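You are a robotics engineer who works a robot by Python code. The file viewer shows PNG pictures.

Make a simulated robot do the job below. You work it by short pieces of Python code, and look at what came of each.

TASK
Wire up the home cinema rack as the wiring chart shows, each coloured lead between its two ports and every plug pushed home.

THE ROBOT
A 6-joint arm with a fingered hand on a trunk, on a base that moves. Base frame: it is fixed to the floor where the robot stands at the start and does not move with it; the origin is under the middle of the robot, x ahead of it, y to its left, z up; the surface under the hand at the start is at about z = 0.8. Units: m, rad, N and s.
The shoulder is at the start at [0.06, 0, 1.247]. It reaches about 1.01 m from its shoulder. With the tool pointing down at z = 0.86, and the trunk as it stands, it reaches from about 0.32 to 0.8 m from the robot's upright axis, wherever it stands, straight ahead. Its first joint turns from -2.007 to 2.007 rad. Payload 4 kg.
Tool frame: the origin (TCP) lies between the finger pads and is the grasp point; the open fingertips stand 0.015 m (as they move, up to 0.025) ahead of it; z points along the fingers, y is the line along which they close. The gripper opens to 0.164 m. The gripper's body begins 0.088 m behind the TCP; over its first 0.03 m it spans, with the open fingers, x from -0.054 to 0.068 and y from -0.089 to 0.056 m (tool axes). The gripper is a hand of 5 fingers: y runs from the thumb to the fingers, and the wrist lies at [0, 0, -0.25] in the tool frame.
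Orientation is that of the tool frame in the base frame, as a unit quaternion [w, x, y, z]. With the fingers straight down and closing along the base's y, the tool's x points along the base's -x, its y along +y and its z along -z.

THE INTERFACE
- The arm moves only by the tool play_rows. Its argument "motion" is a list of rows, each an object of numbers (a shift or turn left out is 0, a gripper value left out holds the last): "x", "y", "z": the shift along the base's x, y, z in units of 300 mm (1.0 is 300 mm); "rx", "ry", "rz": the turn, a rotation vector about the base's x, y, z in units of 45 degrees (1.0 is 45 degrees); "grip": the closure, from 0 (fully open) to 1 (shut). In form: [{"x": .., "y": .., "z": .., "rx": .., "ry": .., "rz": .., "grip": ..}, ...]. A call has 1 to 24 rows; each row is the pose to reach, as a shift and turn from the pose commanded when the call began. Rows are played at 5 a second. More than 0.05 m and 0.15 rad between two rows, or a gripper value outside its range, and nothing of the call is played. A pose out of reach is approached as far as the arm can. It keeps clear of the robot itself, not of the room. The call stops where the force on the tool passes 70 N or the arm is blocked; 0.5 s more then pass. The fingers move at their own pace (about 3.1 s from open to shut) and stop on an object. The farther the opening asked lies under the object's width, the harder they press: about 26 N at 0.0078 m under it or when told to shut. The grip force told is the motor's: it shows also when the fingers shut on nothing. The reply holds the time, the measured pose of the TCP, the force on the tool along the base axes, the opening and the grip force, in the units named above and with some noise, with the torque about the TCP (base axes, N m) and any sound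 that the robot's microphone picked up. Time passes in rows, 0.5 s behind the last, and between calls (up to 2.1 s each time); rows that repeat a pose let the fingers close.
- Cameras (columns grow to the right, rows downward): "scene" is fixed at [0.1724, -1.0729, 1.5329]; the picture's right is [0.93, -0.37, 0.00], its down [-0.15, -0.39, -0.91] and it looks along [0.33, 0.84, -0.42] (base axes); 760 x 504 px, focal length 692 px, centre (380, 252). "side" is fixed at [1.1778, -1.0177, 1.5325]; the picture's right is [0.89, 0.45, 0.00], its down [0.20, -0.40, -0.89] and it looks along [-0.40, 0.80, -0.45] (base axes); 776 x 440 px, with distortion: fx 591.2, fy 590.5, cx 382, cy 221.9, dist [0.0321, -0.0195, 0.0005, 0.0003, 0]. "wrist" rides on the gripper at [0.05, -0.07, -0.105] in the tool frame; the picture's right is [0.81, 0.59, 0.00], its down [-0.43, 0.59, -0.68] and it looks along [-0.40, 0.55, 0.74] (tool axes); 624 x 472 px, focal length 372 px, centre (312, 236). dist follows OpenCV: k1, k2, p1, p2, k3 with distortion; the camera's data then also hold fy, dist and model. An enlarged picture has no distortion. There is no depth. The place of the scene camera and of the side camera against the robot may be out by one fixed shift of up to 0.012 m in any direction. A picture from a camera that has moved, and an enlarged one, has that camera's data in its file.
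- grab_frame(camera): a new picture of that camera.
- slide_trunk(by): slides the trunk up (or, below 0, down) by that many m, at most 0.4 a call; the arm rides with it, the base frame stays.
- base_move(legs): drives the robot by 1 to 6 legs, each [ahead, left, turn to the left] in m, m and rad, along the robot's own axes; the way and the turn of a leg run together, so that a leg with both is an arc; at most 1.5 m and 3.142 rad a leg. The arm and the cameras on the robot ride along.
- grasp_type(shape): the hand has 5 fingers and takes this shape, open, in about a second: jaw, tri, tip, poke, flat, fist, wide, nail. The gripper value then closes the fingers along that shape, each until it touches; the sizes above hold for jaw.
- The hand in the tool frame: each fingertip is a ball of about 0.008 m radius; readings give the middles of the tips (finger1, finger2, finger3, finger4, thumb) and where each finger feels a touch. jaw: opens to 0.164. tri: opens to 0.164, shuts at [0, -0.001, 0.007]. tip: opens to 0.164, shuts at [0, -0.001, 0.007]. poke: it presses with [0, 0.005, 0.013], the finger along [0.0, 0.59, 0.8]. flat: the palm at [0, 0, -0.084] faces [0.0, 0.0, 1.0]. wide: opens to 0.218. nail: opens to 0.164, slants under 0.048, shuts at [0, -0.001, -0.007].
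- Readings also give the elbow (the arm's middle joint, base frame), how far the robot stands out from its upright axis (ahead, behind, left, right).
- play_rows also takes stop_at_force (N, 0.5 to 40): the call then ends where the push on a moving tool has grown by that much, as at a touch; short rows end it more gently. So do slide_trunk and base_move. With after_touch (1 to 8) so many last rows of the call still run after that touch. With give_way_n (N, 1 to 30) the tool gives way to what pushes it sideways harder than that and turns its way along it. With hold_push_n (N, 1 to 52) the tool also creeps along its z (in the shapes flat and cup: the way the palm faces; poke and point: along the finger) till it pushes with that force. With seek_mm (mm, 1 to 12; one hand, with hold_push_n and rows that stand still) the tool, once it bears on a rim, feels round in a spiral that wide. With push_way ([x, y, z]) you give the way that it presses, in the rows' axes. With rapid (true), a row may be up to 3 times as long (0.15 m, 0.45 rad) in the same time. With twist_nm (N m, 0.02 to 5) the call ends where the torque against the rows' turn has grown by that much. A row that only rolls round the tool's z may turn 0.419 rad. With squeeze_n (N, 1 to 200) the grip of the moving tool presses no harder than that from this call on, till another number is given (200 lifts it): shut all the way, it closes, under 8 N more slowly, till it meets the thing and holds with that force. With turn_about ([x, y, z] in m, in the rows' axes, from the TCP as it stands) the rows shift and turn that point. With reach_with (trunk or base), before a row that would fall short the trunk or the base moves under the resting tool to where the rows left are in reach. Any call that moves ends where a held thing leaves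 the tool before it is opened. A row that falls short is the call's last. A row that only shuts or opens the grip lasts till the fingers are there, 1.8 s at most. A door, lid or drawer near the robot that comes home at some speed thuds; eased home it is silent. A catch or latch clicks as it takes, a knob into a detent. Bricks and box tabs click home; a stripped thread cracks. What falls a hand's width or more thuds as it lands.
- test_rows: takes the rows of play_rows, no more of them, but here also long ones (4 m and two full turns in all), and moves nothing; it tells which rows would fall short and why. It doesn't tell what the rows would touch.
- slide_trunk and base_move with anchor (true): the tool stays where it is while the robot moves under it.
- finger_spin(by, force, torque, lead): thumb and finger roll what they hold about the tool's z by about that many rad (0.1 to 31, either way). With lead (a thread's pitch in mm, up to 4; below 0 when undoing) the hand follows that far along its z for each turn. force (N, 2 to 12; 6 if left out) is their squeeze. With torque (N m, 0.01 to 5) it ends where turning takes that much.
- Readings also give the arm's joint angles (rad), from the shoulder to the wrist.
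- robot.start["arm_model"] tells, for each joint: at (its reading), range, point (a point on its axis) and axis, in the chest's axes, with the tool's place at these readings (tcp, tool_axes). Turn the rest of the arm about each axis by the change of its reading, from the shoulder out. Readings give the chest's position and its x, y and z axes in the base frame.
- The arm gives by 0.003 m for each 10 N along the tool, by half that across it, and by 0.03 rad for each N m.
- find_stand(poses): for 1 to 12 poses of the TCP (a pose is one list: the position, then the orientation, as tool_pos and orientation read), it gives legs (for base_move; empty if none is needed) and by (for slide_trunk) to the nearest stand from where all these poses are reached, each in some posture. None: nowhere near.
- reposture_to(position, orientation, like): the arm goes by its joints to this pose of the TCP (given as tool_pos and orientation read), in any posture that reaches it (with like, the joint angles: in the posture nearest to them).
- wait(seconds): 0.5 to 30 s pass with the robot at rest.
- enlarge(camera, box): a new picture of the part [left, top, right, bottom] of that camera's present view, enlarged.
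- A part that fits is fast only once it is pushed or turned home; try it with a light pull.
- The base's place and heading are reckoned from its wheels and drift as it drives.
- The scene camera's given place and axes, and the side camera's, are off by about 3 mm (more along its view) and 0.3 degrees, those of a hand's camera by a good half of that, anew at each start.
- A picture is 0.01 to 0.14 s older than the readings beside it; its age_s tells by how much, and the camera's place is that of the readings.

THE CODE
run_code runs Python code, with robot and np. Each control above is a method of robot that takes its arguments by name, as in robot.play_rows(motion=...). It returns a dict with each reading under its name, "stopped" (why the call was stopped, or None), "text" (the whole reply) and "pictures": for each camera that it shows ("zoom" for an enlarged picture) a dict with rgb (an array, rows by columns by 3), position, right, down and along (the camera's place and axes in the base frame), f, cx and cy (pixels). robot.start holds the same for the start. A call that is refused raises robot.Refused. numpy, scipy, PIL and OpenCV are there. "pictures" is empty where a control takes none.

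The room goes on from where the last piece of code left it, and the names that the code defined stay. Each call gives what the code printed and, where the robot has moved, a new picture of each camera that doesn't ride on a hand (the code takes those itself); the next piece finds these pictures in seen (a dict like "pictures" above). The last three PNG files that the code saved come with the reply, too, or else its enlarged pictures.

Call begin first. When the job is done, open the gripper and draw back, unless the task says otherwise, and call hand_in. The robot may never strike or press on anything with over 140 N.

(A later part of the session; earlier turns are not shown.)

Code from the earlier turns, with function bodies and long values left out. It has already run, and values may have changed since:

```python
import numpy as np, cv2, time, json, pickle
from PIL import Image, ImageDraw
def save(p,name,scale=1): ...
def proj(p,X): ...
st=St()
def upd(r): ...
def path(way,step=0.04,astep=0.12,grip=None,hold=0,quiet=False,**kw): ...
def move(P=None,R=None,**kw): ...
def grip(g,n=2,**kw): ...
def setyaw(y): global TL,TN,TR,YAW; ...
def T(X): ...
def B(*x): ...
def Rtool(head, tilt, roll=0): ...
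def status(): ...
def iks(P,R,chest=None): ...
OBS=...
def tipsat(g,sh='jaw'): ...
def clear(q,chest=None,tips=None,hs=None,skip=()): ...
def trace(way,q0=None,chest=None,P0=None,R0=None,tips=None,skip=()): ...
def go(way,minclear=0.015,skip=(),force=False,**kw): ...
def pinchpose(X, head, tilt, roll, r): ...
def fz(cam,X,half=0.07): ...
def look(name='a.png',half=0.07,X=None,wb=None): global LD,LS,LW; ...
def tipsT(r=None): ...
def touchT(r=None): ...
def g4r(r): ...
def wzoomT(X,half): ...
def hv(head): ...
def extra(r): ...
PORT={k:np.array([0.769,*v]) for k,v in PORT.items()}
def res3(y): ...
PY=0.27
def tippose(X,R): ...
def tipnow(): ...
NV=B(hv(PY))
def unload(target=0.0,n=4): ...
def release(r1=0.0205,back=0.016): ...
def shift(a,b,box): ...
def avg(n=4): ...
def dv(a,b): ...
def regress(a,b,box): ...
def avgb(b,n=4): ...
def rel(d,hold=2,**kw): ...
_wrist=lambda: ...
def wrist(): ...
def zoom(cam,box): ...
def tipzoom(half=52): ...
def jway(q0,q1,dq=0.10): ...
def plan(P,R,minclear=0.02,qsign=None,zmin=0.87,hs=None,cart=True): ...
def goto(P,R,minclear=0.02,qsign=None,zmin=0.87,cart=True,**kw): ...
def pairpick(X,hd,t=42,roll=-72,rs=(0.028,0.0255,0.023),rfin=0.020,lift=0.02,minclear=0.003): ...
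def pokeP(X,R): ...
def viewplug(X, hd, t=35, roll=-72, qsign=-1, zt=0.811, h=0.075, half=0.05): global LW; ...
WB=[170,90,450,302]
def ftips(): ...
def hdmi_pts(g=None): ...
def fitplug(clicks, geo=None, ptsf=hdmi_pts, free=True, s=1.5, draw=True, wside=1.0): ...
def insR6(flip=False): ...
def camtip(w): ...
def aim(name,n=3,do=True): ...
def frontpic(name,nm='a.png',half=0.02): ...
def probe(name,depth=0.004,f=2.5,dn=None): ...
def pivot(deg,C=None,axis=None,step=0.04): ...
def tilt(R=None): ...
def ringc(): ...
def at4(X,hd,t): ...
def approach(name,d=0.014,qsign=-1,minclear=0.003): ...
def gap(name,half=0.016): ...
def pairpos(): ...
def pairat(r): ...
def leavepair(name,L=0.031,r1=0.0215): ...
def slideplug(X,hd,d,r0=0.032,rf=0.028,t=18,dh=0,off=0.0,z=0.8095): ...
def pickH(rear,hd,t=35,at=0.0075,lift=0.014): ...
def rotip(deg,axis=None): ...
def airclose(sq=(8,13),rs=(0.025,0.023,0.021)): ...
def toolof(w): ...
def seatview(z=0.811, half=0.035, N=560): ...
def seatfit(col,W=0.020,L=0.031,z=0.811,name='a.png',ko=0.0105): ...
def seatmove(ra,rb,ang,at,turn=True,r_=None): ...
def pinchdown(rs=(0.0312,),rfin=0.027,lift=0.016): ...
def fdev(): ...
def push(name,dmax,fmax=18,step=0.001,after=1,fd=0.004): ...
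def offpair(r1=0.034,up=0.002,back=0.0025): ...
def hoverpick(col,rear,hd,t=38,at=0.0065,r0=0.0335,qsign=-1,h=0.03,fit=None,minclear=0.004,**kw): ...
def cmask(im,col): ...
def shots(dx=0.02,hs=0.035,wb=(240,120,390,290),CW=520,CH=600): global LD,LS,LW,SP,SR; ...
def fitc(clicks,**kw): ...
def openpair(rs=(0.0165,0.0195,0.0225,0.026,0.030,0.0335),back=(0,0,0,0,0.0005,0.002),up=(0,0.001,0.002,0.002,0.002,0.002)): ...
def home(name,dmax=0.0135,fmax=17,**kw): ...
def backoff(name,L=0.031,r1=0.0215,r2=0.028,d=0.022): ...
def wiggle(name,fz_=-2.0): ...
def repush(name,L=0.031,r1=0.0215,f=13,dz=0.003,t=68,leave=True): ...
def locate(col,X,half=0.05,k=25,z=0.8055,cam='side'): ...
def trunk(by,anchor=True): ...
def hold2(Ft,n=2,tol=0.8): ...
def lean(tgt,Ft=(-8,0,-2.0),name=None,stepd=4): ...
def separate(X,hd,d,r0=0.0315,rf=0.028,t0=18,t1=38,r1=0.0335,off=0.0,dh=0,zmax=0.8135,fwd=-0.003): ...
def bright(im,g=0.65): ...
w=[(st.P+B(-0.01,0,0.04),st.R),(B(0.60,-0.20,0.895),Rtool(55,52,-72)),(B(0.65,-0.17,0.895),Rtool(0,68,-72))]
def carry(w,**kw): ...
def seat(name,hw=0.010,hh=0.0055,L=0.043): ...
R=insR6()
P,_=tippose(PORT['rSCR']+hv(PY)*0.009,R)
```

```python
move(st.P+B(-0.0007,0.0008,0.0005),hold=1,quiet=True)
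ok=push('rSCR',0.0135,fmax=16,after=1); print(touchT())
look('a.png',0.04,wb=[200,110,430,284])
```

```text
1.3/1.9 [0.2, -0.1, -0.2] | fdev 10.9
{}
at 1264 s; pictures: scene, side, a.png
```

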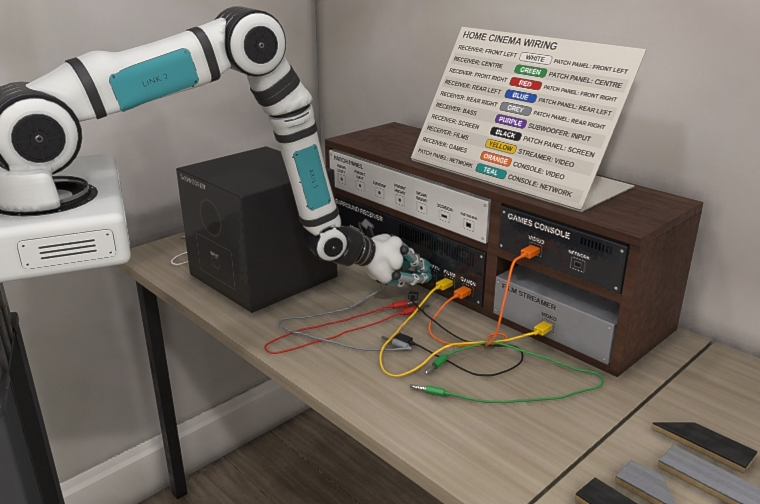

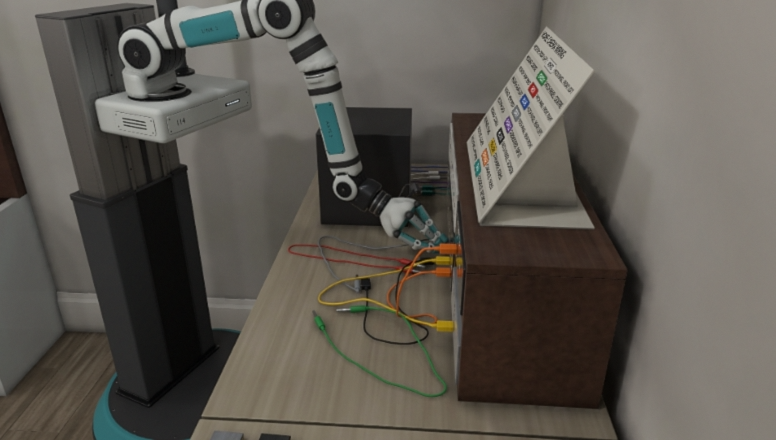

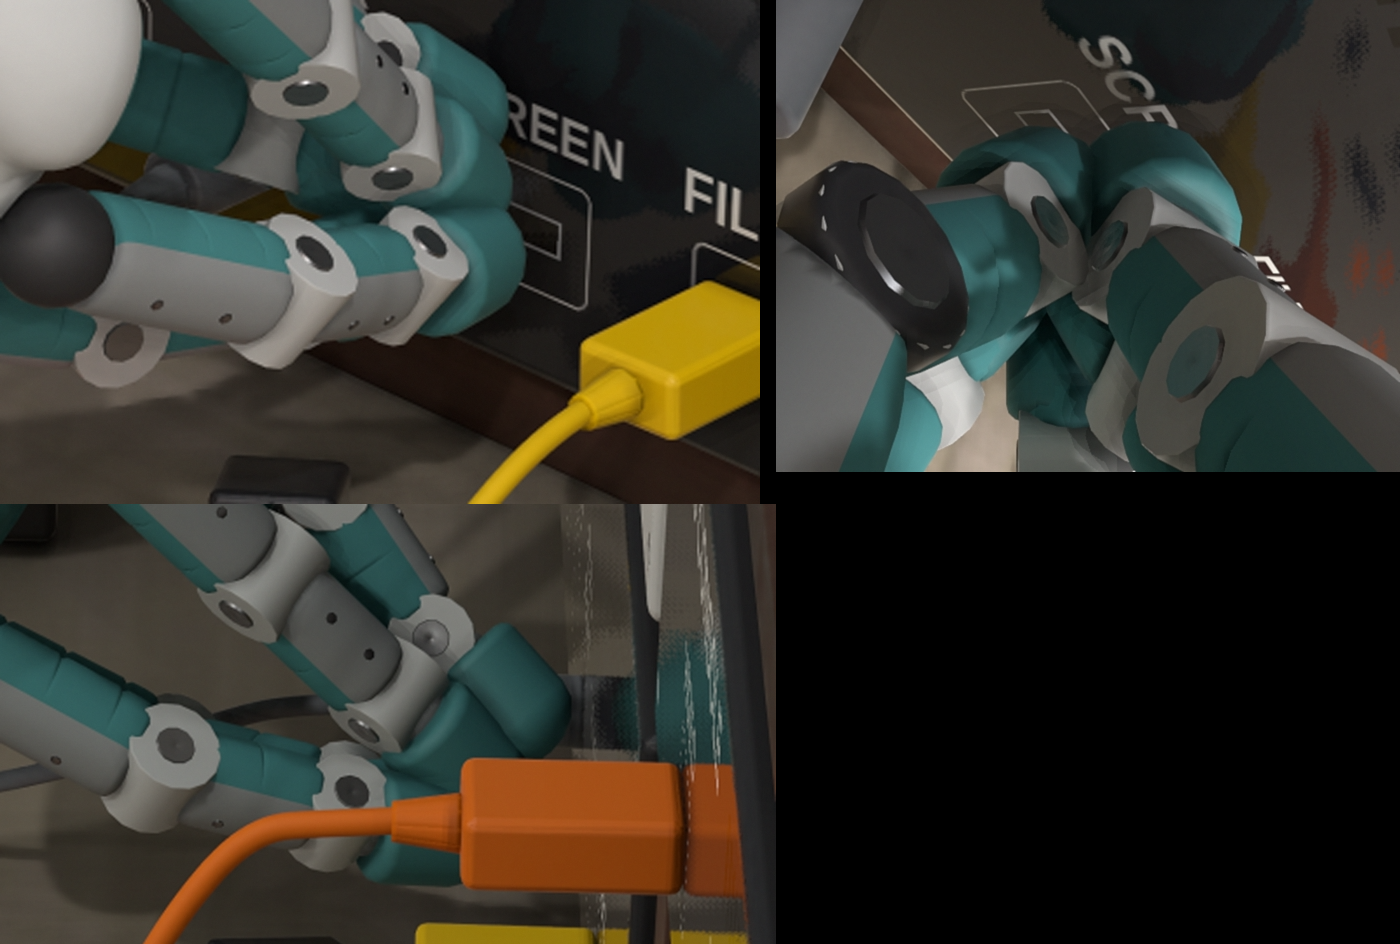

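```python
go([(st.P+B(-0.03,0,0.01),st.R),(B(0.65,-0.19,0.92),Rtool(10,50,-72))],minclear=0.004)
viewplug((0.675,-0.19),30,t=40,h=0.07,half=0.075,qsign=-1); save(bright(np.array(Image.open('a.png'))),'a.png'); save(bright(fz('scene',B(0.66,-0.22,0.81),0.09)['rgb']),'b.png')
```

```text
at 1268 s; pictures: scene, side, a.png, b.png
```

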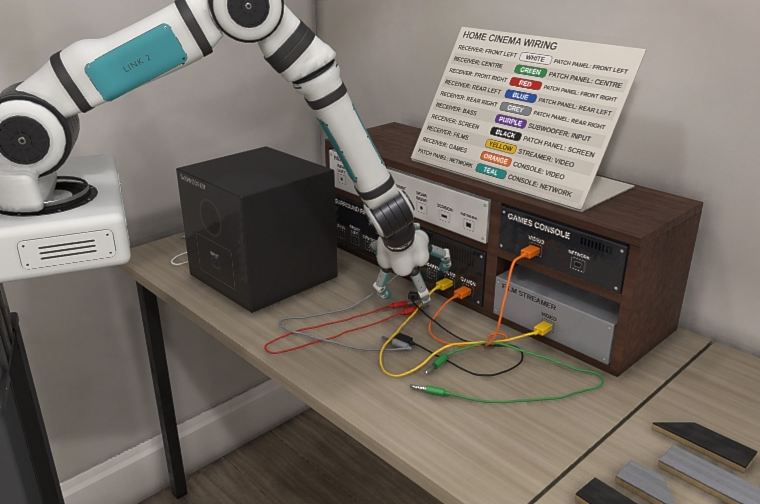

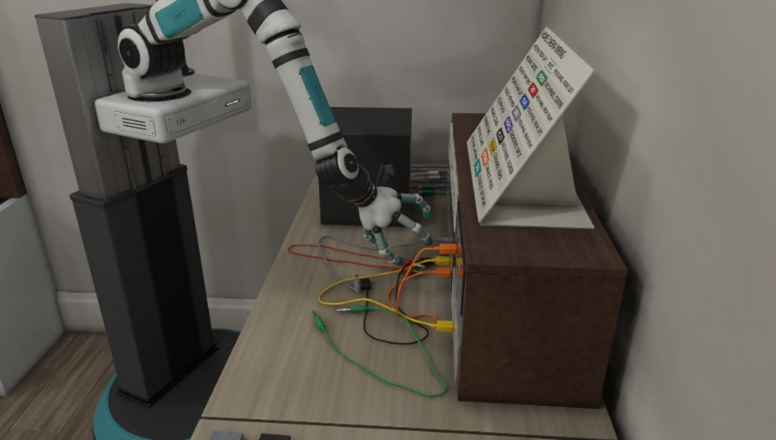

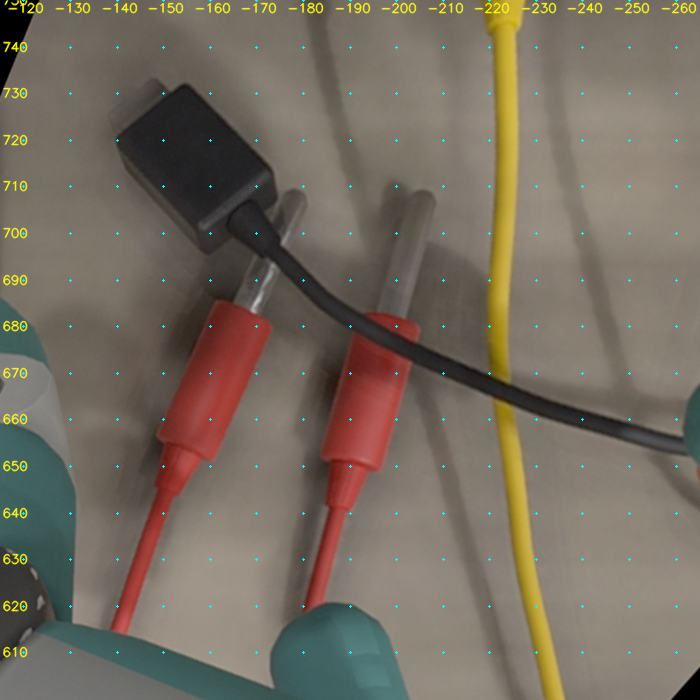

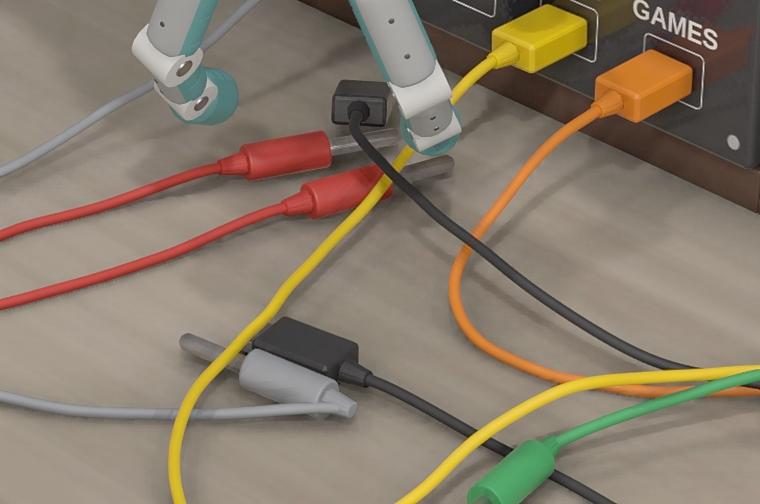

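```python
def shotsX(X,hs=0.03):
    global LS,LD,LW,SP,SR
    SP,SR=B(X)-TN*0.03,st.R.copy(); LS=fz('scene',B(X),hs); LD=fz('side',B(X),hs); LW=wzoomT(X,hs); ims=[]; st.crop={}; x=0
    for c,p in (('w',LW),('d',LD),('s',LS)):
        im=cv2.resize(p['rgb'],None,fx=1.5,fy=1.5,interpolation=cv2.INTER_CUBIC); u,v=proj(p,B(X))*1.5
        x0=int(np.clip(u-245,0,im.shape[1]-490)); y0=int(np.clip(v-260,0,im.shape[0]-520)); st.crop[c]=(x0,y0,x); x+=490; ims.append(bright(im[y0:y0+520,x0:x0+490],0.6))
    save(np.hstack(ims),'a.png')
shotsX((0.708,-0.155,0.815))
```

```text
at 1268 s; pictures: a.png
```

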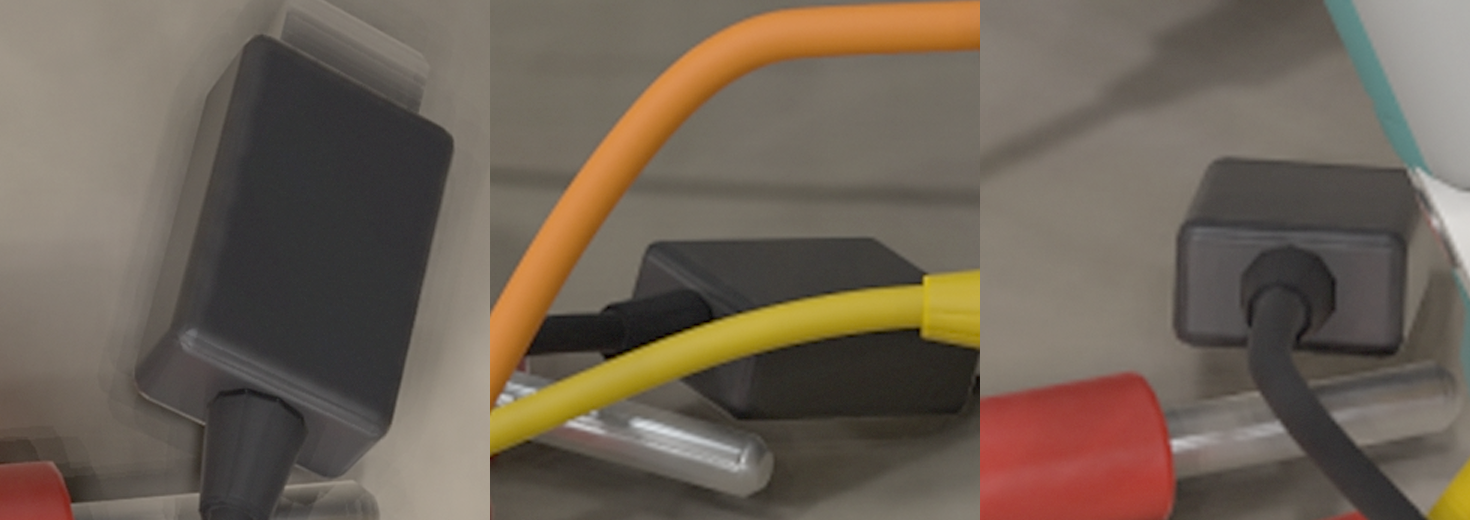

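```python
x=fitc({'w':{'fTL':(255,36),'fTR':(452,137),'rTL':(184,340),'rTR':(386,432),'rBL':(138,388),'rBR':(338,477),'fBL':(208,97)},
 'd':{'rTL':(652,244),'fTL':(874,239),'rBR':(738,417),'fBR':(962,411)},
 's':{'rTL':(1184,226),'rTR':(1399,235),'rBL':(1178,341),'rBR':(1401,351),'fTL':(1218,159)}})
Pp=SP+SR@st.tip; Rp=SR@st.Rp; Xp=T(Pp+Rp@np.array([-0.040+0.0075,0,0.0015])); print('pinch',Xp)
OBS['red1']=([0.650,-0.172,0.8],[0.684,-0.150,0.8135]); OBS['red2']=([0.648,-0.204,0.8],[0.682,-0.185,0.8135])
tips=tipsat((0.09-0.0335)/0.082)
for hd in (10,20,30,40):
    for t in (20,28,35,42):
        P,R=pinchpose(B(Xp),hd,t,-72,0.0335); o=iks(P,R); q=[x for m,x in o if x[5]<0][0]
        print(hd,t,[m for m,x in o if x[5]<0],[m for m,x in o if x[5]>0],{k:v for k,v in clear(q,tips=tips).items() if v[0]<0.008})
```

```text
tip T [ 0.7329 -0.1425  0.8016] tool [0.0361 0.0057 0.0448] ypr [38.9 17.3 -0.2] sd [0.49 0.27 1.05] [0.6 0.7 0.5]
geo [13.7  4.4  9.  20.  11.  31.  11. ] camshift [ 0.8  0.2  1.  -1.7] res 1.4 0.52
pinch [ 0.7091 -0.1617  0.8127]
10 20 [0.16] [1.08] {'table': (0.004, 'tip'), 'rack': (-0.019, 'knuckle'), 'pl_rFILMS': (-0.006, 'knuckle'), 'pl_rRR': (-0.014, 'knuckle')}
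10 28 [0.19] [1.12] {'table': (0.003, 'tip'), 'rack': (-0.007, 'knuckle'), 'pl_rFILMS': (-0.01, 'knuckle'), 'pl_rRR': (-0.012, 'knuckle'), 'red1': (0.004, 'knuckle'), 'red2': (0.004, 'knuckle')}
10 35 [0.3] [0.94] {'table': (0.004, 'tip'), 'rack': (-0.003, 'knuckle'), 'pl_rFILMS': (-0.009, 'knuckle'), 'pl_rRR': (-0.009, 'knuckle'), 'red1': (0.005, 'knuckle'), 'red2': (0.005, 'knuckle')}
10 42 [0.66] [0.6] {'table': (0.003, 'tip'), 'rack': (0.005, 'knuckle'), 'pl_rFILMS': (-0.007, 'knuckle'), 'pl_rRR': (-0.004, 'knuckle'), 'red1': (0.005, 'knuckle'), 'red2': (0.003, 'knuckle')}
20 20 [0.25] [1.02] {'table': (0.006, 'tip'), 'rack': (-0.017, 'knuckle'), 'pl_rFILMS': (-0.001, 'knuckle'), 'pl_rRR': (-0.011, 'knuckle'), 'red1': (0.007, 'knuckle')}
20 28 [0.1] [1.09] {'table': (0.007, 'tip'), 'rack': (-0.008, 'knuckle'), 'pl_rFILMS': (-0.001, 'knuckle'), 'pl_rRR': (-0.006, 'knuckle'), 'red1': (0.004, 'knuckle')}
20 35 [0.15] [1.05] {'table': (0.004, 'tip'), 'rack': (-0.001, 'knuckle'), 'pl_rFILMS': (-0.0, 'knuckle'), 'pl_rRR': (-0.004, 'tip'), 'red1': (0.003, 'knuckle')}
20 42 [0.49] [0.94] {'table': (0.005, 'tip'), 'rack': (0.005, 'knuckle'), 'pl_rFILMS': (-0.002, 'knuckle'), 'pl_rRR': (-0.006, 'tip'), 'red1': (0.001, 'knuckle'), 'red2': (0.007, 'knuckle')}
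30 20 [0.29] [0.94] {'table': (0.002, 'tip'), 'rack': (-0.009, 'knuckle'), 'pl_rFILMS': (0.006, 'knuckle'), 'pl_rRR': (0.001, 'knuckle'), 'red1': (0.001, 'knuckle')}
30 28 [0.02] [0.98] {'table': (0.001, 'tip'), 'rack': (-0.001, 'knuckle'), 'pl_rRR': (0.004, 'tip'), 'red1': (-0.001, 'knuckle')}
30 35 [0.08] [0.95] {'table': (0.006, 'tip'), 'rack': (0.003, 'knuckle'), 'pl_rFILMS': (0.005, 'knuckle'), 'pl_rRR': (-0.003, 'tip'), 'red1': (-0.0, 'knuckle')}
30 42 [0.36] [0.86] {'table': (0.002, 'tip'), 'pl_rFILMS': (0.007, 'knuckle'), 'pl_rRR': (0.002, 'tip'), 'red1': (-0.001, 'knuckle'), 'red2': (0.006, 'knuckle')}
40 20 [0.29] [0.86] {'table': (0.004, 'tip'), 'rack': (-0.013, 'knuckle'), 'pl_rFILMS': (0.007, 'knuckle'), 'pl_rRR': (-0.006, 'knuckle'), 'red1': (0.001, 'knuckle')}
40 28 [-0.05] [0.88] {'table': (0.005, 'tip'), 'rack': (-0.004, 'knuckle'), 'pl_rRR': (0.001, 'tip'), 'red1': (0.0, 'knuckle')}
40 35 [0.06] [0.84] {'table': (0.002, 'tip'), 'rack': (0.002, 'knuckle'), 'pl_rRR': (0.003, 'tip'), 'red1': (-0.005, 'knuckle')}
40 42 [0.28] [0.76] {'table': (0.003, 'tip'), 'rack': (0.004, 'knuckle'), 'pl_rRR': (0.006, 'tip'), 'red1': (-0.007, 'knuckle')}
at 1268 s; pictures: none, as the robot has not moved
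```

```python
OBS.pop('red1'); OBS.pop('red2')
r0=0.0322; grip(g4r(r0),3,squeeze_n=200)
P,R=pinchpose(B(Xp[0],Xp[1],0.8145),34,37,-72,r0)
go([(P+B(-0.012,-0.008,0.045),R)],step=0.01,minclear=0.001); print(trace([(P+B(-0.004,-0.003,0.015),R),(P,R)]))
r=path([(P+B(-0.004,-0.003,0.015),R),(P+[0,0,0.002],R)],step=0.003,stop_at_force=2.5,hold=2); print(touchT(),tipsT()[2:4],st.r['force'])
save(bright(seatview(z=0.8185)),'a.png'); save(bright(fz('scene',B(0.70,-0.18,0.83),0.07)['rgb']),'b.png')
```

```text
{'q': array([-0.01,  1.2 ,  0.  ,  1.4 , -1.79, -0.53,  2.85]), 'margin': 0.14, 'maxstep': 0.05, 'err': 0.0, 'clear': {'table': (0.005, 'tip'), 'rack': (0.004, 'knuckle'), 'pl_rFILMS': (0.008, 'knuckle'), 'pl_rGAMES': (0.04, 'knuckle'), 'pl_rRR': (0.002, 'tip')}}
  > ["stopped in row 17: the force on the tool changed by as much as was asked; the commanded pose now lies on the row's line, as far along as the tool got"]
  STOPPED stopped in row 17: the force on the tool changed by as much as was asked; the commanded pose now lies on the row's line, as far along as the tool got
{} [[ 0.7188 -0.1782  0.8199]
 [ 0.6976 -0.1472  0.8215]] [0.1, -0.5, 1.4]
at 1276 s; pictures: scene, side, a.png, b.png
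```

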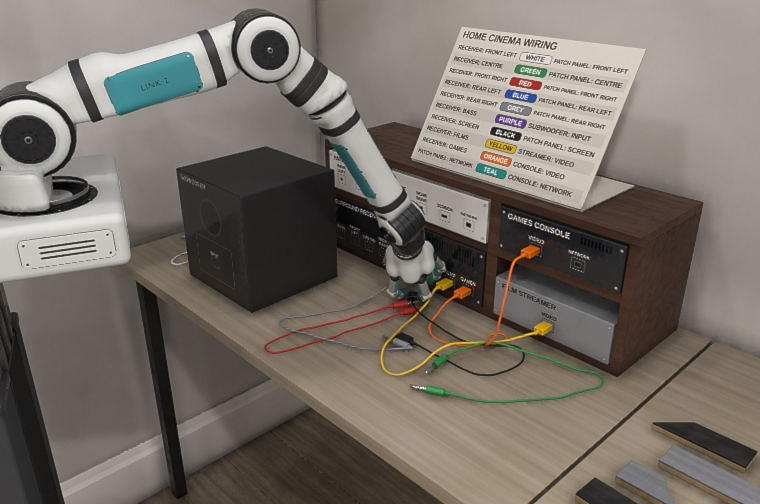

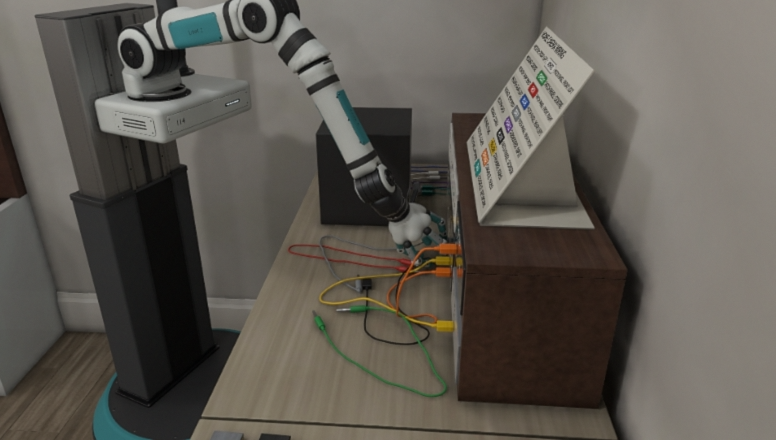

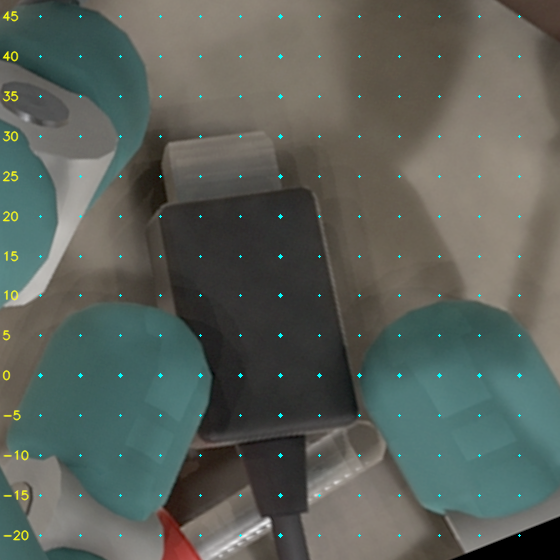

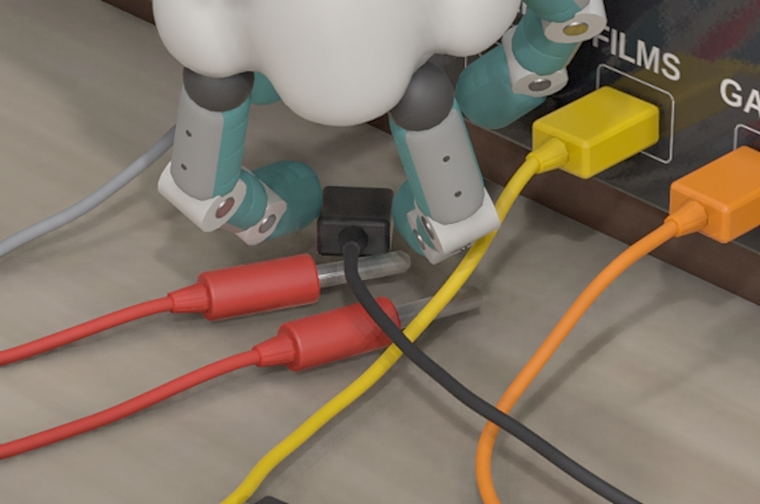

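```python
half,N,f,l,_=st.sv
r=move(st.P+l*0.0012+f*0.0005+[0,0,-0.0055],step=0.0015,stop_at_force=4,hold=2); print(touchT(),tipsT()[2:4],st.r['force'])
st.pair=(2,3); upd(robot.play_rows(motion=[{'grip':g4r(0.027)}]*3)); print(touchT(),st.r['force'])
if 3 in touchT() and 4 in touchT():
    carry([(st.P+B(-0.004,0,0.012),st.R),(st.P+B(-0.045,0.0,0.028),st.R)],step=0.005,minclear=0.0); print(touchT())
save(zoom('wrist',WB),'a.png')
```

```text
{} [[ 0.7194 -0.1777  0.8162]
 [ 0.6977 -0.1465  0.8161]] [-0.6, -1.4, 1.6]
{3: [0.7164, -0.1693, 0.8163], 4: [0.7057, -0.1514, 0.8157]} [0.0, 0.1, 0.5]
{3: [0.6726, -0.1692, 0.8457], 4: [0.6607, -0.1496, 0.8459]}
at 1283 s; pictures: scene, side, a.png
```

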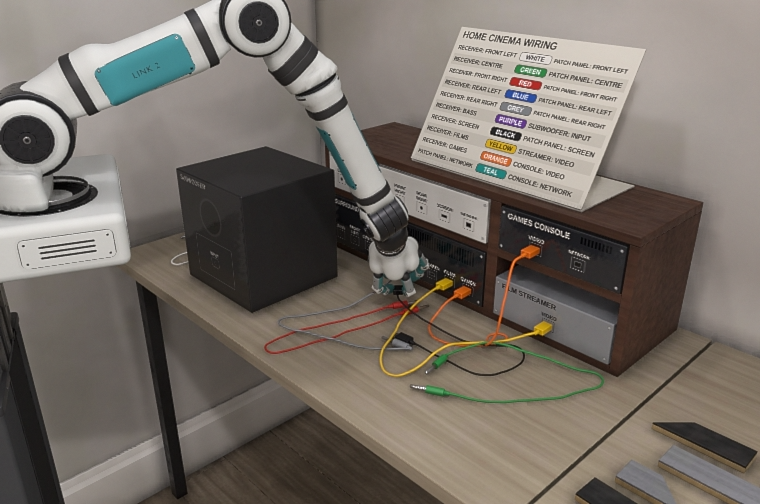

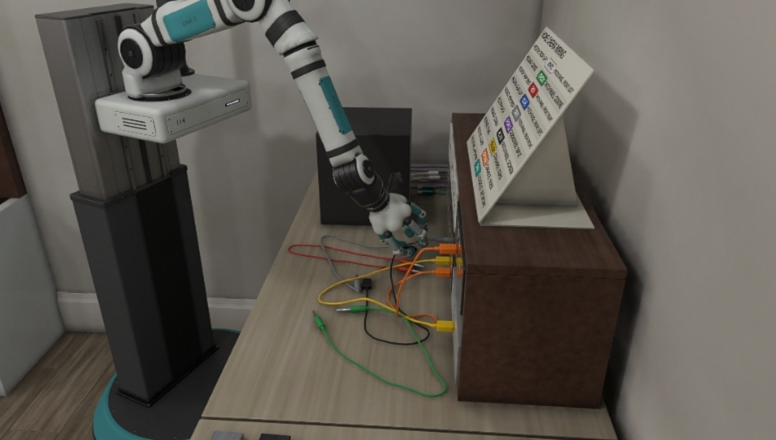

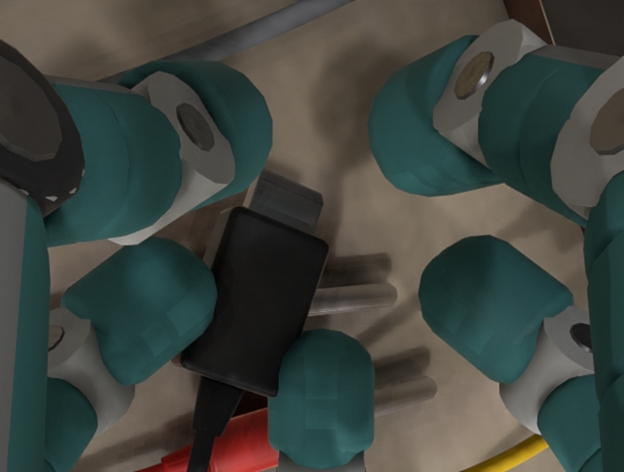

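```python
w=[pinchpose(B(0.60,-0.17,0.865),55,40,-72,0.0286),pinchpose(B(0.49,-0.20,0.86),95,42,-72,0.0286),pinchpose(B(0.405,-0.225,0.84),115,42,-72,0.0286)]
print(trace(w)); carry(w,minclear=0.002); print(touchT())
r=move(st.P+[0,0,-0.028],step=0.003,stop_at_force=2,quiet=True); print(tipsT()[2:4],touchT())
C=st.P+st.R@pairpos(); path([(C-st.R@pairat(0.0335),st.R)],step=0.004,grip=g4r(0.0335),hold=3); 
save(bright(seatview()),'a.png'); status()
```

```text
{'q': array([ 0.31,  1.1 ,  0.  ,  1.61, -2.82, -1.13,  2.08]), 'margin': 0.04, 'maxstep': 0.05, 'err': 0.0, 'clear': {'table': (0.032, 'tip'), 'pl_rFILMS': (0.041, 'knuckle'), 'pl_rRR': (0.04, 'tip')}}
{3: [0.4145, -0.2205, 0.8381], 4: [0.3929, -0.2249, 0.8325]}
[[ 0.4192 -0.2161  0.8156]
 [ 0.3906 -0.2286  0.8172]] {3: [0.4132, -0.2194, 0.8137], 4: [0.3941, -0.2266, 0.8112]}
T [ 0.3984 -0.2105  0.838 ] q [-0.351, 0.475, 0.803, 0.079] F [-0.5, 0.2, -0.3] open 0.0497 gf 0.1 J [0.305, 1.155, 0.0, 1.581, -2.81, -1.112, 2.075] base [0.0003, -0.0001, 0.005] trunk [-0.803, 0.187]
at 1294 s; pictures: scene, side, a.png
```

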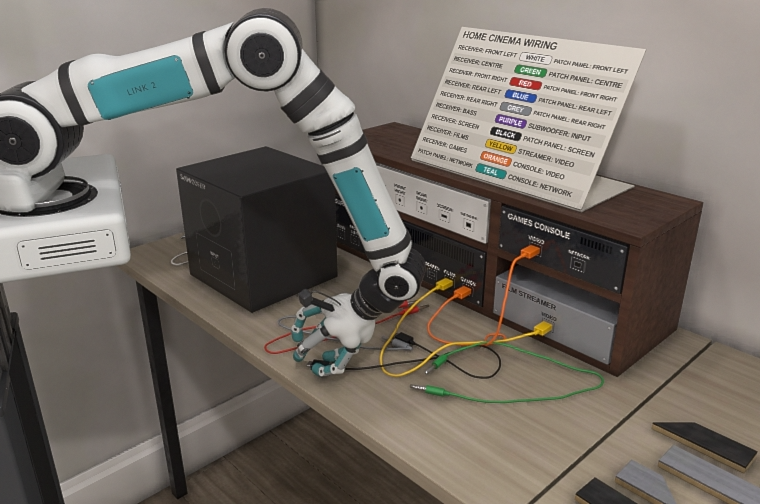

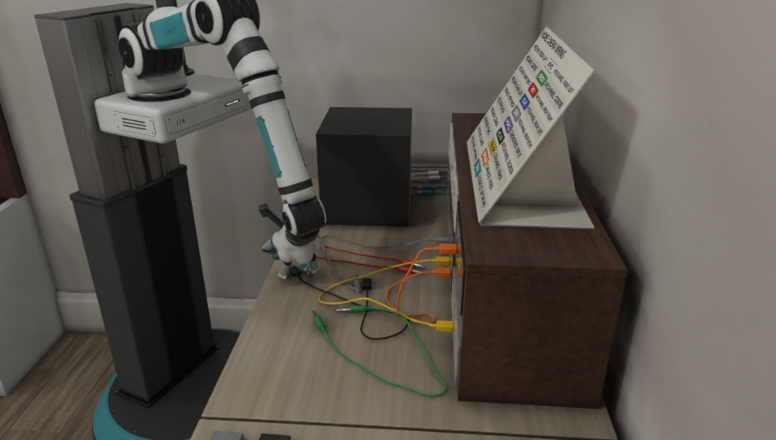

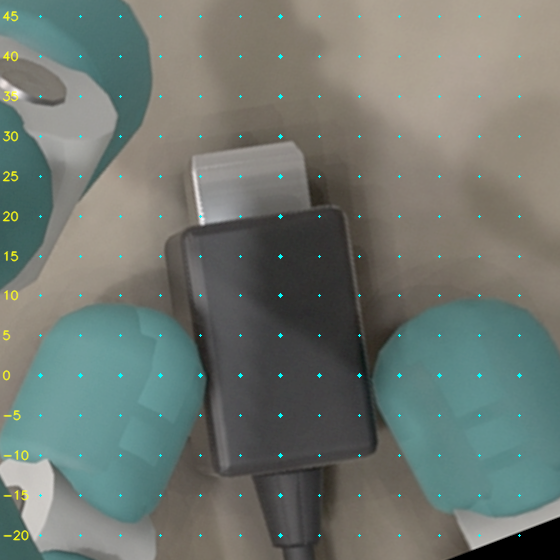

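```python
def airclose(sq=(14,18),rs=(0.025,0.023,0.021,0.019,0.0172,0.0154)):
    ims=[zoom('wrist',WB)['rgb']]
    for r_ in rs:
        r=upd(robot.play_rows(motion=[{'grip':g4r(r_)}]*4,squeeze_n=12)); 
        if not touchT(): print('lost at',r_); break
        if r['grip_force']>3: print('squeeze mode at',r_,r['opening'],r['grip_force']); break
    ims.append(zoom('wrist',WB)['rgb'])
    if touchT():
        for s in sq:
            r=upd(robot.play_rows(motion=[{'grip':1.0}]*5,squeeze_n=s)); print(s,r['opening'],r['grip_force'],list(touchT()),ftips(),extra(r)); ims.append(zoom('wrist',WB)['rgb'])
        r=upd(robot.wait(seconds=2)); print(r['opening'],r['grip_force'],list(touchT()),ftips())
    while len(ims)<4: ims.append(zoom('wrist',WB)['rgb'])
    save(bright(cv2.resize(np.vstack([np.hstack(ims[:2]),np.hstack(ims[-2:])]),None,fx=0.6,fy=0.6,interpolation=cv2.INTER_AREA),0.75),'b.png')
seatmove(-0.0109,-0.0023,7.9,0.0075); save(bright(seatview()),'a.png'); pinchdown(); airclose()
```

```text
down [0.8088 0.8079] {}
lift {3: [0.4162, -0.2192, 0.8296], 4: [0.3958, -0.2264, 0.8287]}
squeeze mode at 0.019 0.024 7.1
14 0.0244 14.0 [2, 3, 4] [[7.8, -1.3, -0.5], [7.0, 9.8, 1.9], [-3.2, 17.2, 3.5], [-12.9, -13.6, 3.8], [0.1, -12.1, 1.1]] []
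18 0.0243 18.1 [2, 3, 4] [[5.0, -2.0, -1.1], [8.8, 9.4, 2.1], [-1.7, 15.8, 4.6], [-14.0, -13.0, 4.4], [0.3, -11.6, 0.7]] []
0.0245 17.6 [2, 3, 4] [[5.0, -2.0, -1.1], [8.8, 9.4, 2.1], [-1.7, 15.8, 4.6], [-14.0, -13.0, 4.4], [0.3, -11.6, 0.7]]
at 1313 s; pictures: scene, side, a.png, b.png
```

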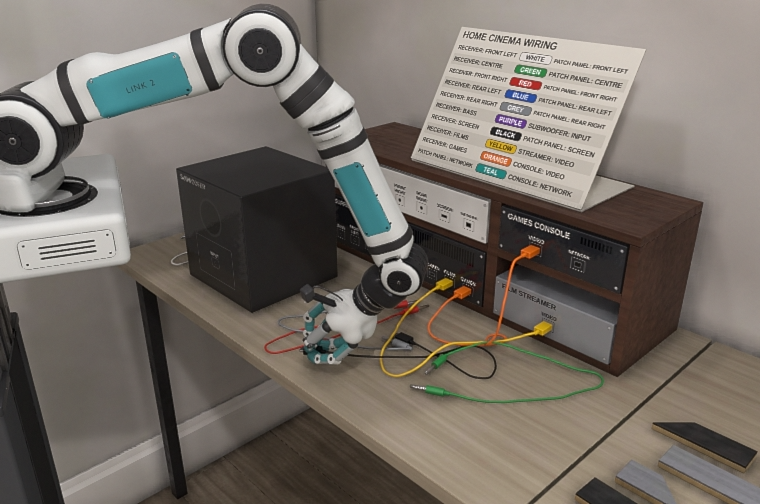

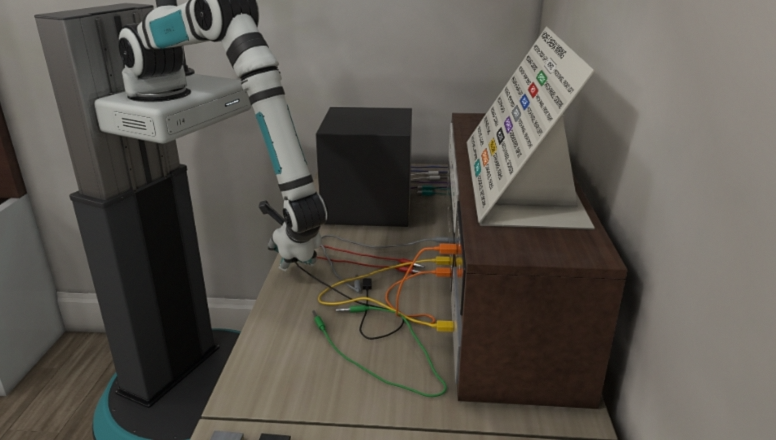

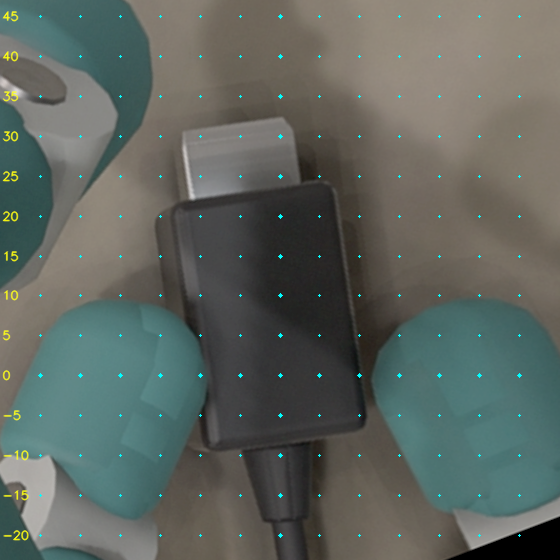

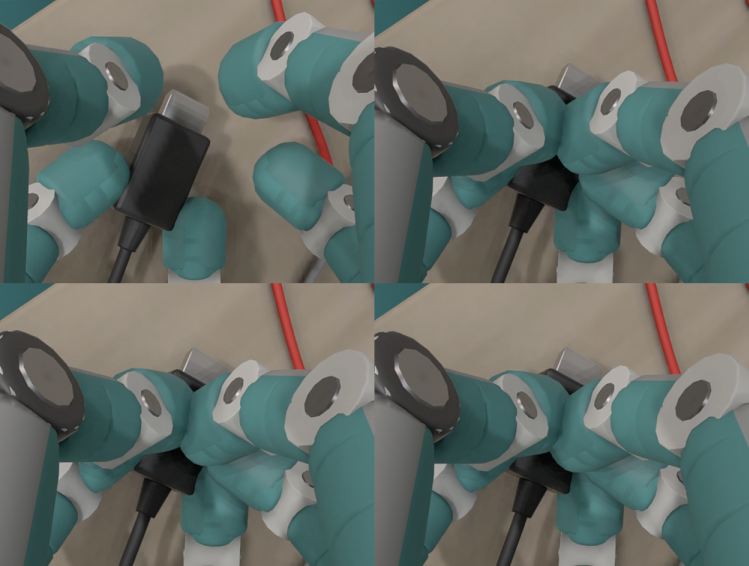

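```python
w=[(st.P+B(0.0,0,0.035),st.R),(B(0.50,-0.19,0.89),Rtool(70,50,-72)),(B(0.58,-0.17,0.895),Rtool(30,56,-72)),(B(0.65,-0.17,0.895),Rtool(0,58,-72))]
print(trace(w)); carry(w); print(touchT(),st.r['grip_force'],ftips()); shots(wb=(240,110,390,280))
```

```text
{'q': array([-0.02,  1.02,  0.  ,  2.  , -0.39, -0.9 ,  1.94]), 'margin': 0.05, 'maxstep': 0.1, 'err': 0.0, 'clear': {'table': (0.048, 'tip')}}
{2: [0.6555, -0.1776, 0.8941], 3: [0.6505, -0.18, 0.8889], 4: [0.6502, -0.1571, 0.8873]} 18.2 [[5.0, -2.0, -1.1], [7.1, 9.1, 2.9], [-2.2, 16.3, 3.2], [-10.9, -14.8, 3.8], [0.3, -11.6, 0.7]]
at 1324 s; pictures: scene, side, a.png
```

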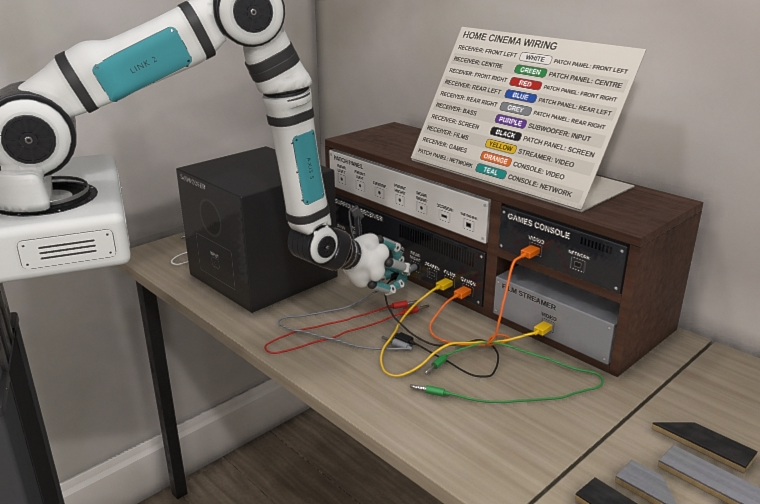

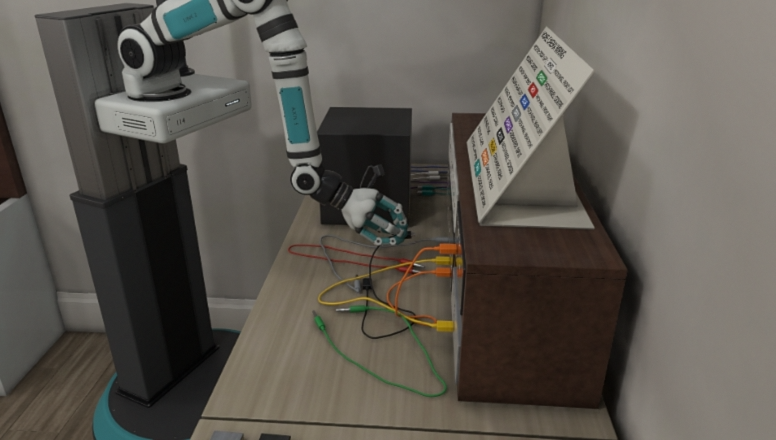

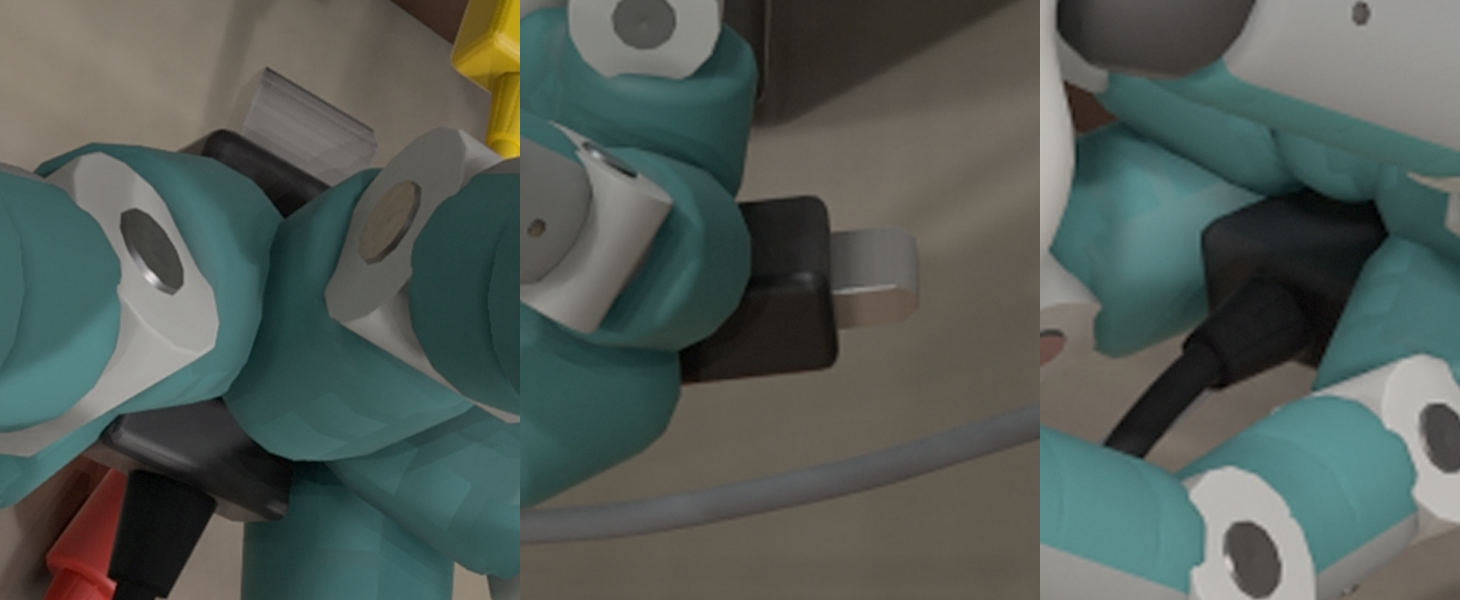

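```python
x=fitc({'w':{'tTL':(267,66),'tTR':(380,135),'tBL':(243,84),'fTL':(216,130),'fTL-fTR':(330,186),'rTL':(111,432),'rTR':(285,514),'rBR':(246,521)},
 'd':{'tTL':(915,226),'tTR':(918,285),'tBR':(920,322),'bTL':(831,232),'bTR':(835,292),'bBR':(838,329),'fTL':(823,197),'fTR':(826,275),'fBR':(837,365),'fTL-rTL':(742,203),'fBR-rBR':(682,381)},
 's':{'e':(1203,364),'rTL':(1203,228)}})
approach('rSCR'); aim('rSCR',n=1); probe('rSCR'); print(fdev()); frontpic('rSCR')
```

```text
tip T [ 0.6847 -0.1656  0.8858] tool [ 0.0087 -0.0075  0.0343] ypr [ 3.1 -6.  -0.6] sd [0.45 0.16 0.61] [0.7 0.6 0.4]
geo [13.7  4.4  9.  20.  11.  31.  11. ] camshift [ 0.9 -0.   1.1 -0.9] res 1.9 0.66
tilt 51.9 tip [-12.9  -0.1   1.5]
aim dn,dl,dz [[14.2, 0.1, -0.7]] score 0.81 size [27.81 21.97]
-3.0 [-0.1 -0.2 -0.1] [] | -2.0 [ 0.  -0.1 -0.6] [] | -1.0 [-0.6 -0.3 -0.6] [] | -0.0 [-0.9  0.2 -0.5] [] | 1.0 [-2.3 -0.5  0.4] [] | 2.0 [-3.6  0.1  0.3] [] | blocked
0.0023
at 1334 s; pictures: scene, side, a.png
```

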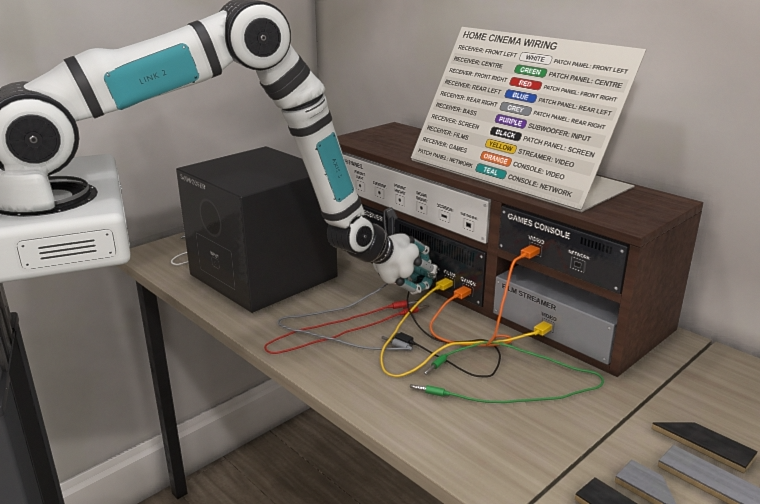

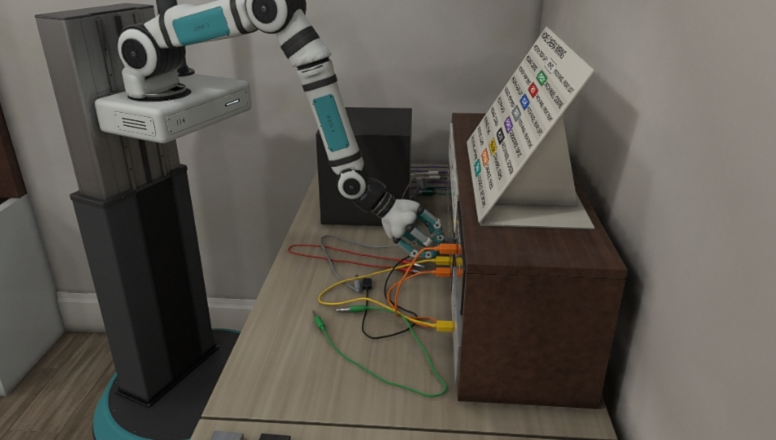

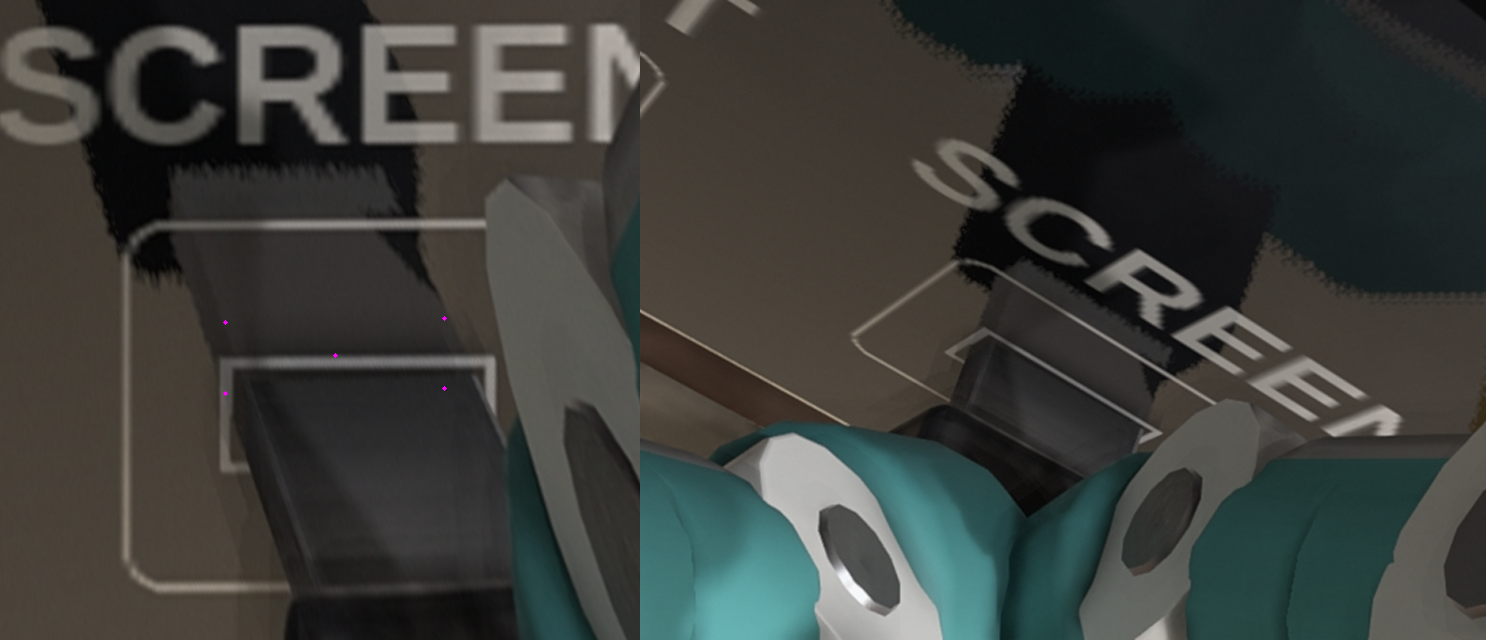

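```python
def finish(name,tl=73,dmax=0.0135,fmax=18,rt=68,L=0.031,r1=0.0215,ropen=None,leave=True,dz=0.003):
    ok=push(name,dmax,fmax=fmax,after=2)
    if not ok: print('NO SNAP'); return False
    lean(tl); print('pair',((tipsT()[2:4]-PORT[name])*1000).round(1).tolist(),hold2((-3,0,-1.5),n=3).round(1))
    openpair(**(ropen or {}))
    if touchT(): offpair(r1=(st.r['opening']+0.016)/2+0.003)
    if touchT(): print('STILL TOUCHING'); return False
    repush(name,L=L,r1=r1,t=rt,leave=leave,dz=dz); return True
ok=finish('rSCR')
if ok: seat('rSCR')
look('a.png',0.05,X=B(PORT['rSCR']-[0.02,0,0]),wb=[200,110,430,284])
```

```text
3.0/2.7 [-4.5, 0.2, 0.3] | 4.0/2.1 [-5.9, -0.6, 0.9] | 5.0/4.4 [-7.2, -0.2, 1.1] | 6.0/5.0 [-8.2, -0.7, 1.3] | 7.0/5.0 [-8.3, -0.6, 1.7] | 8.0/5.5 [-9.2, -0.6, 1.1] | 9.0/6.0 [-11.6, -0.2, 2.0] | 10.0/4.7 [-11.7, -1.0, 1.9] | 11.0/5.1 [-13.6, -1.0, 1.9] | 12.0/7.2 [-12.5, -0.8, 2.4] | 13.0/9.4 [-10.2, -0.5, 2.0]['heard: snap'] | 14.0/9.4 [-10.8, 0.9, 3.6] | 15.0/9.4 [-13.5, 1.1, 3.6]
[(56, [-8.0, -0.6, -0.7], False), (60, [-8.0, -0.1, -0.5], False), (64, [-9.8, -0.5, -1.3], False), (68, [-8.1, 1.4, -1.5], False), (72, [-8.4, -0.6, -1.7], False), (73, [-6.9, 0.0, -1.4], False)]
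pair [[-27.2, -16.0, 3.4], [-23.9, 14.8, 5.3]] [-2.1  0.3 -3.4]
open 0.054 [-2.9  0.2 -0.8] {1: [0.7652, -0.1621, 0.9068]} []
off {1: [0.767, -0.1596, 0.9152]} [-6.  -0.4  0.2]
STILL TOUCHING
at 1366 s; pictures: scene, side, a.png
```

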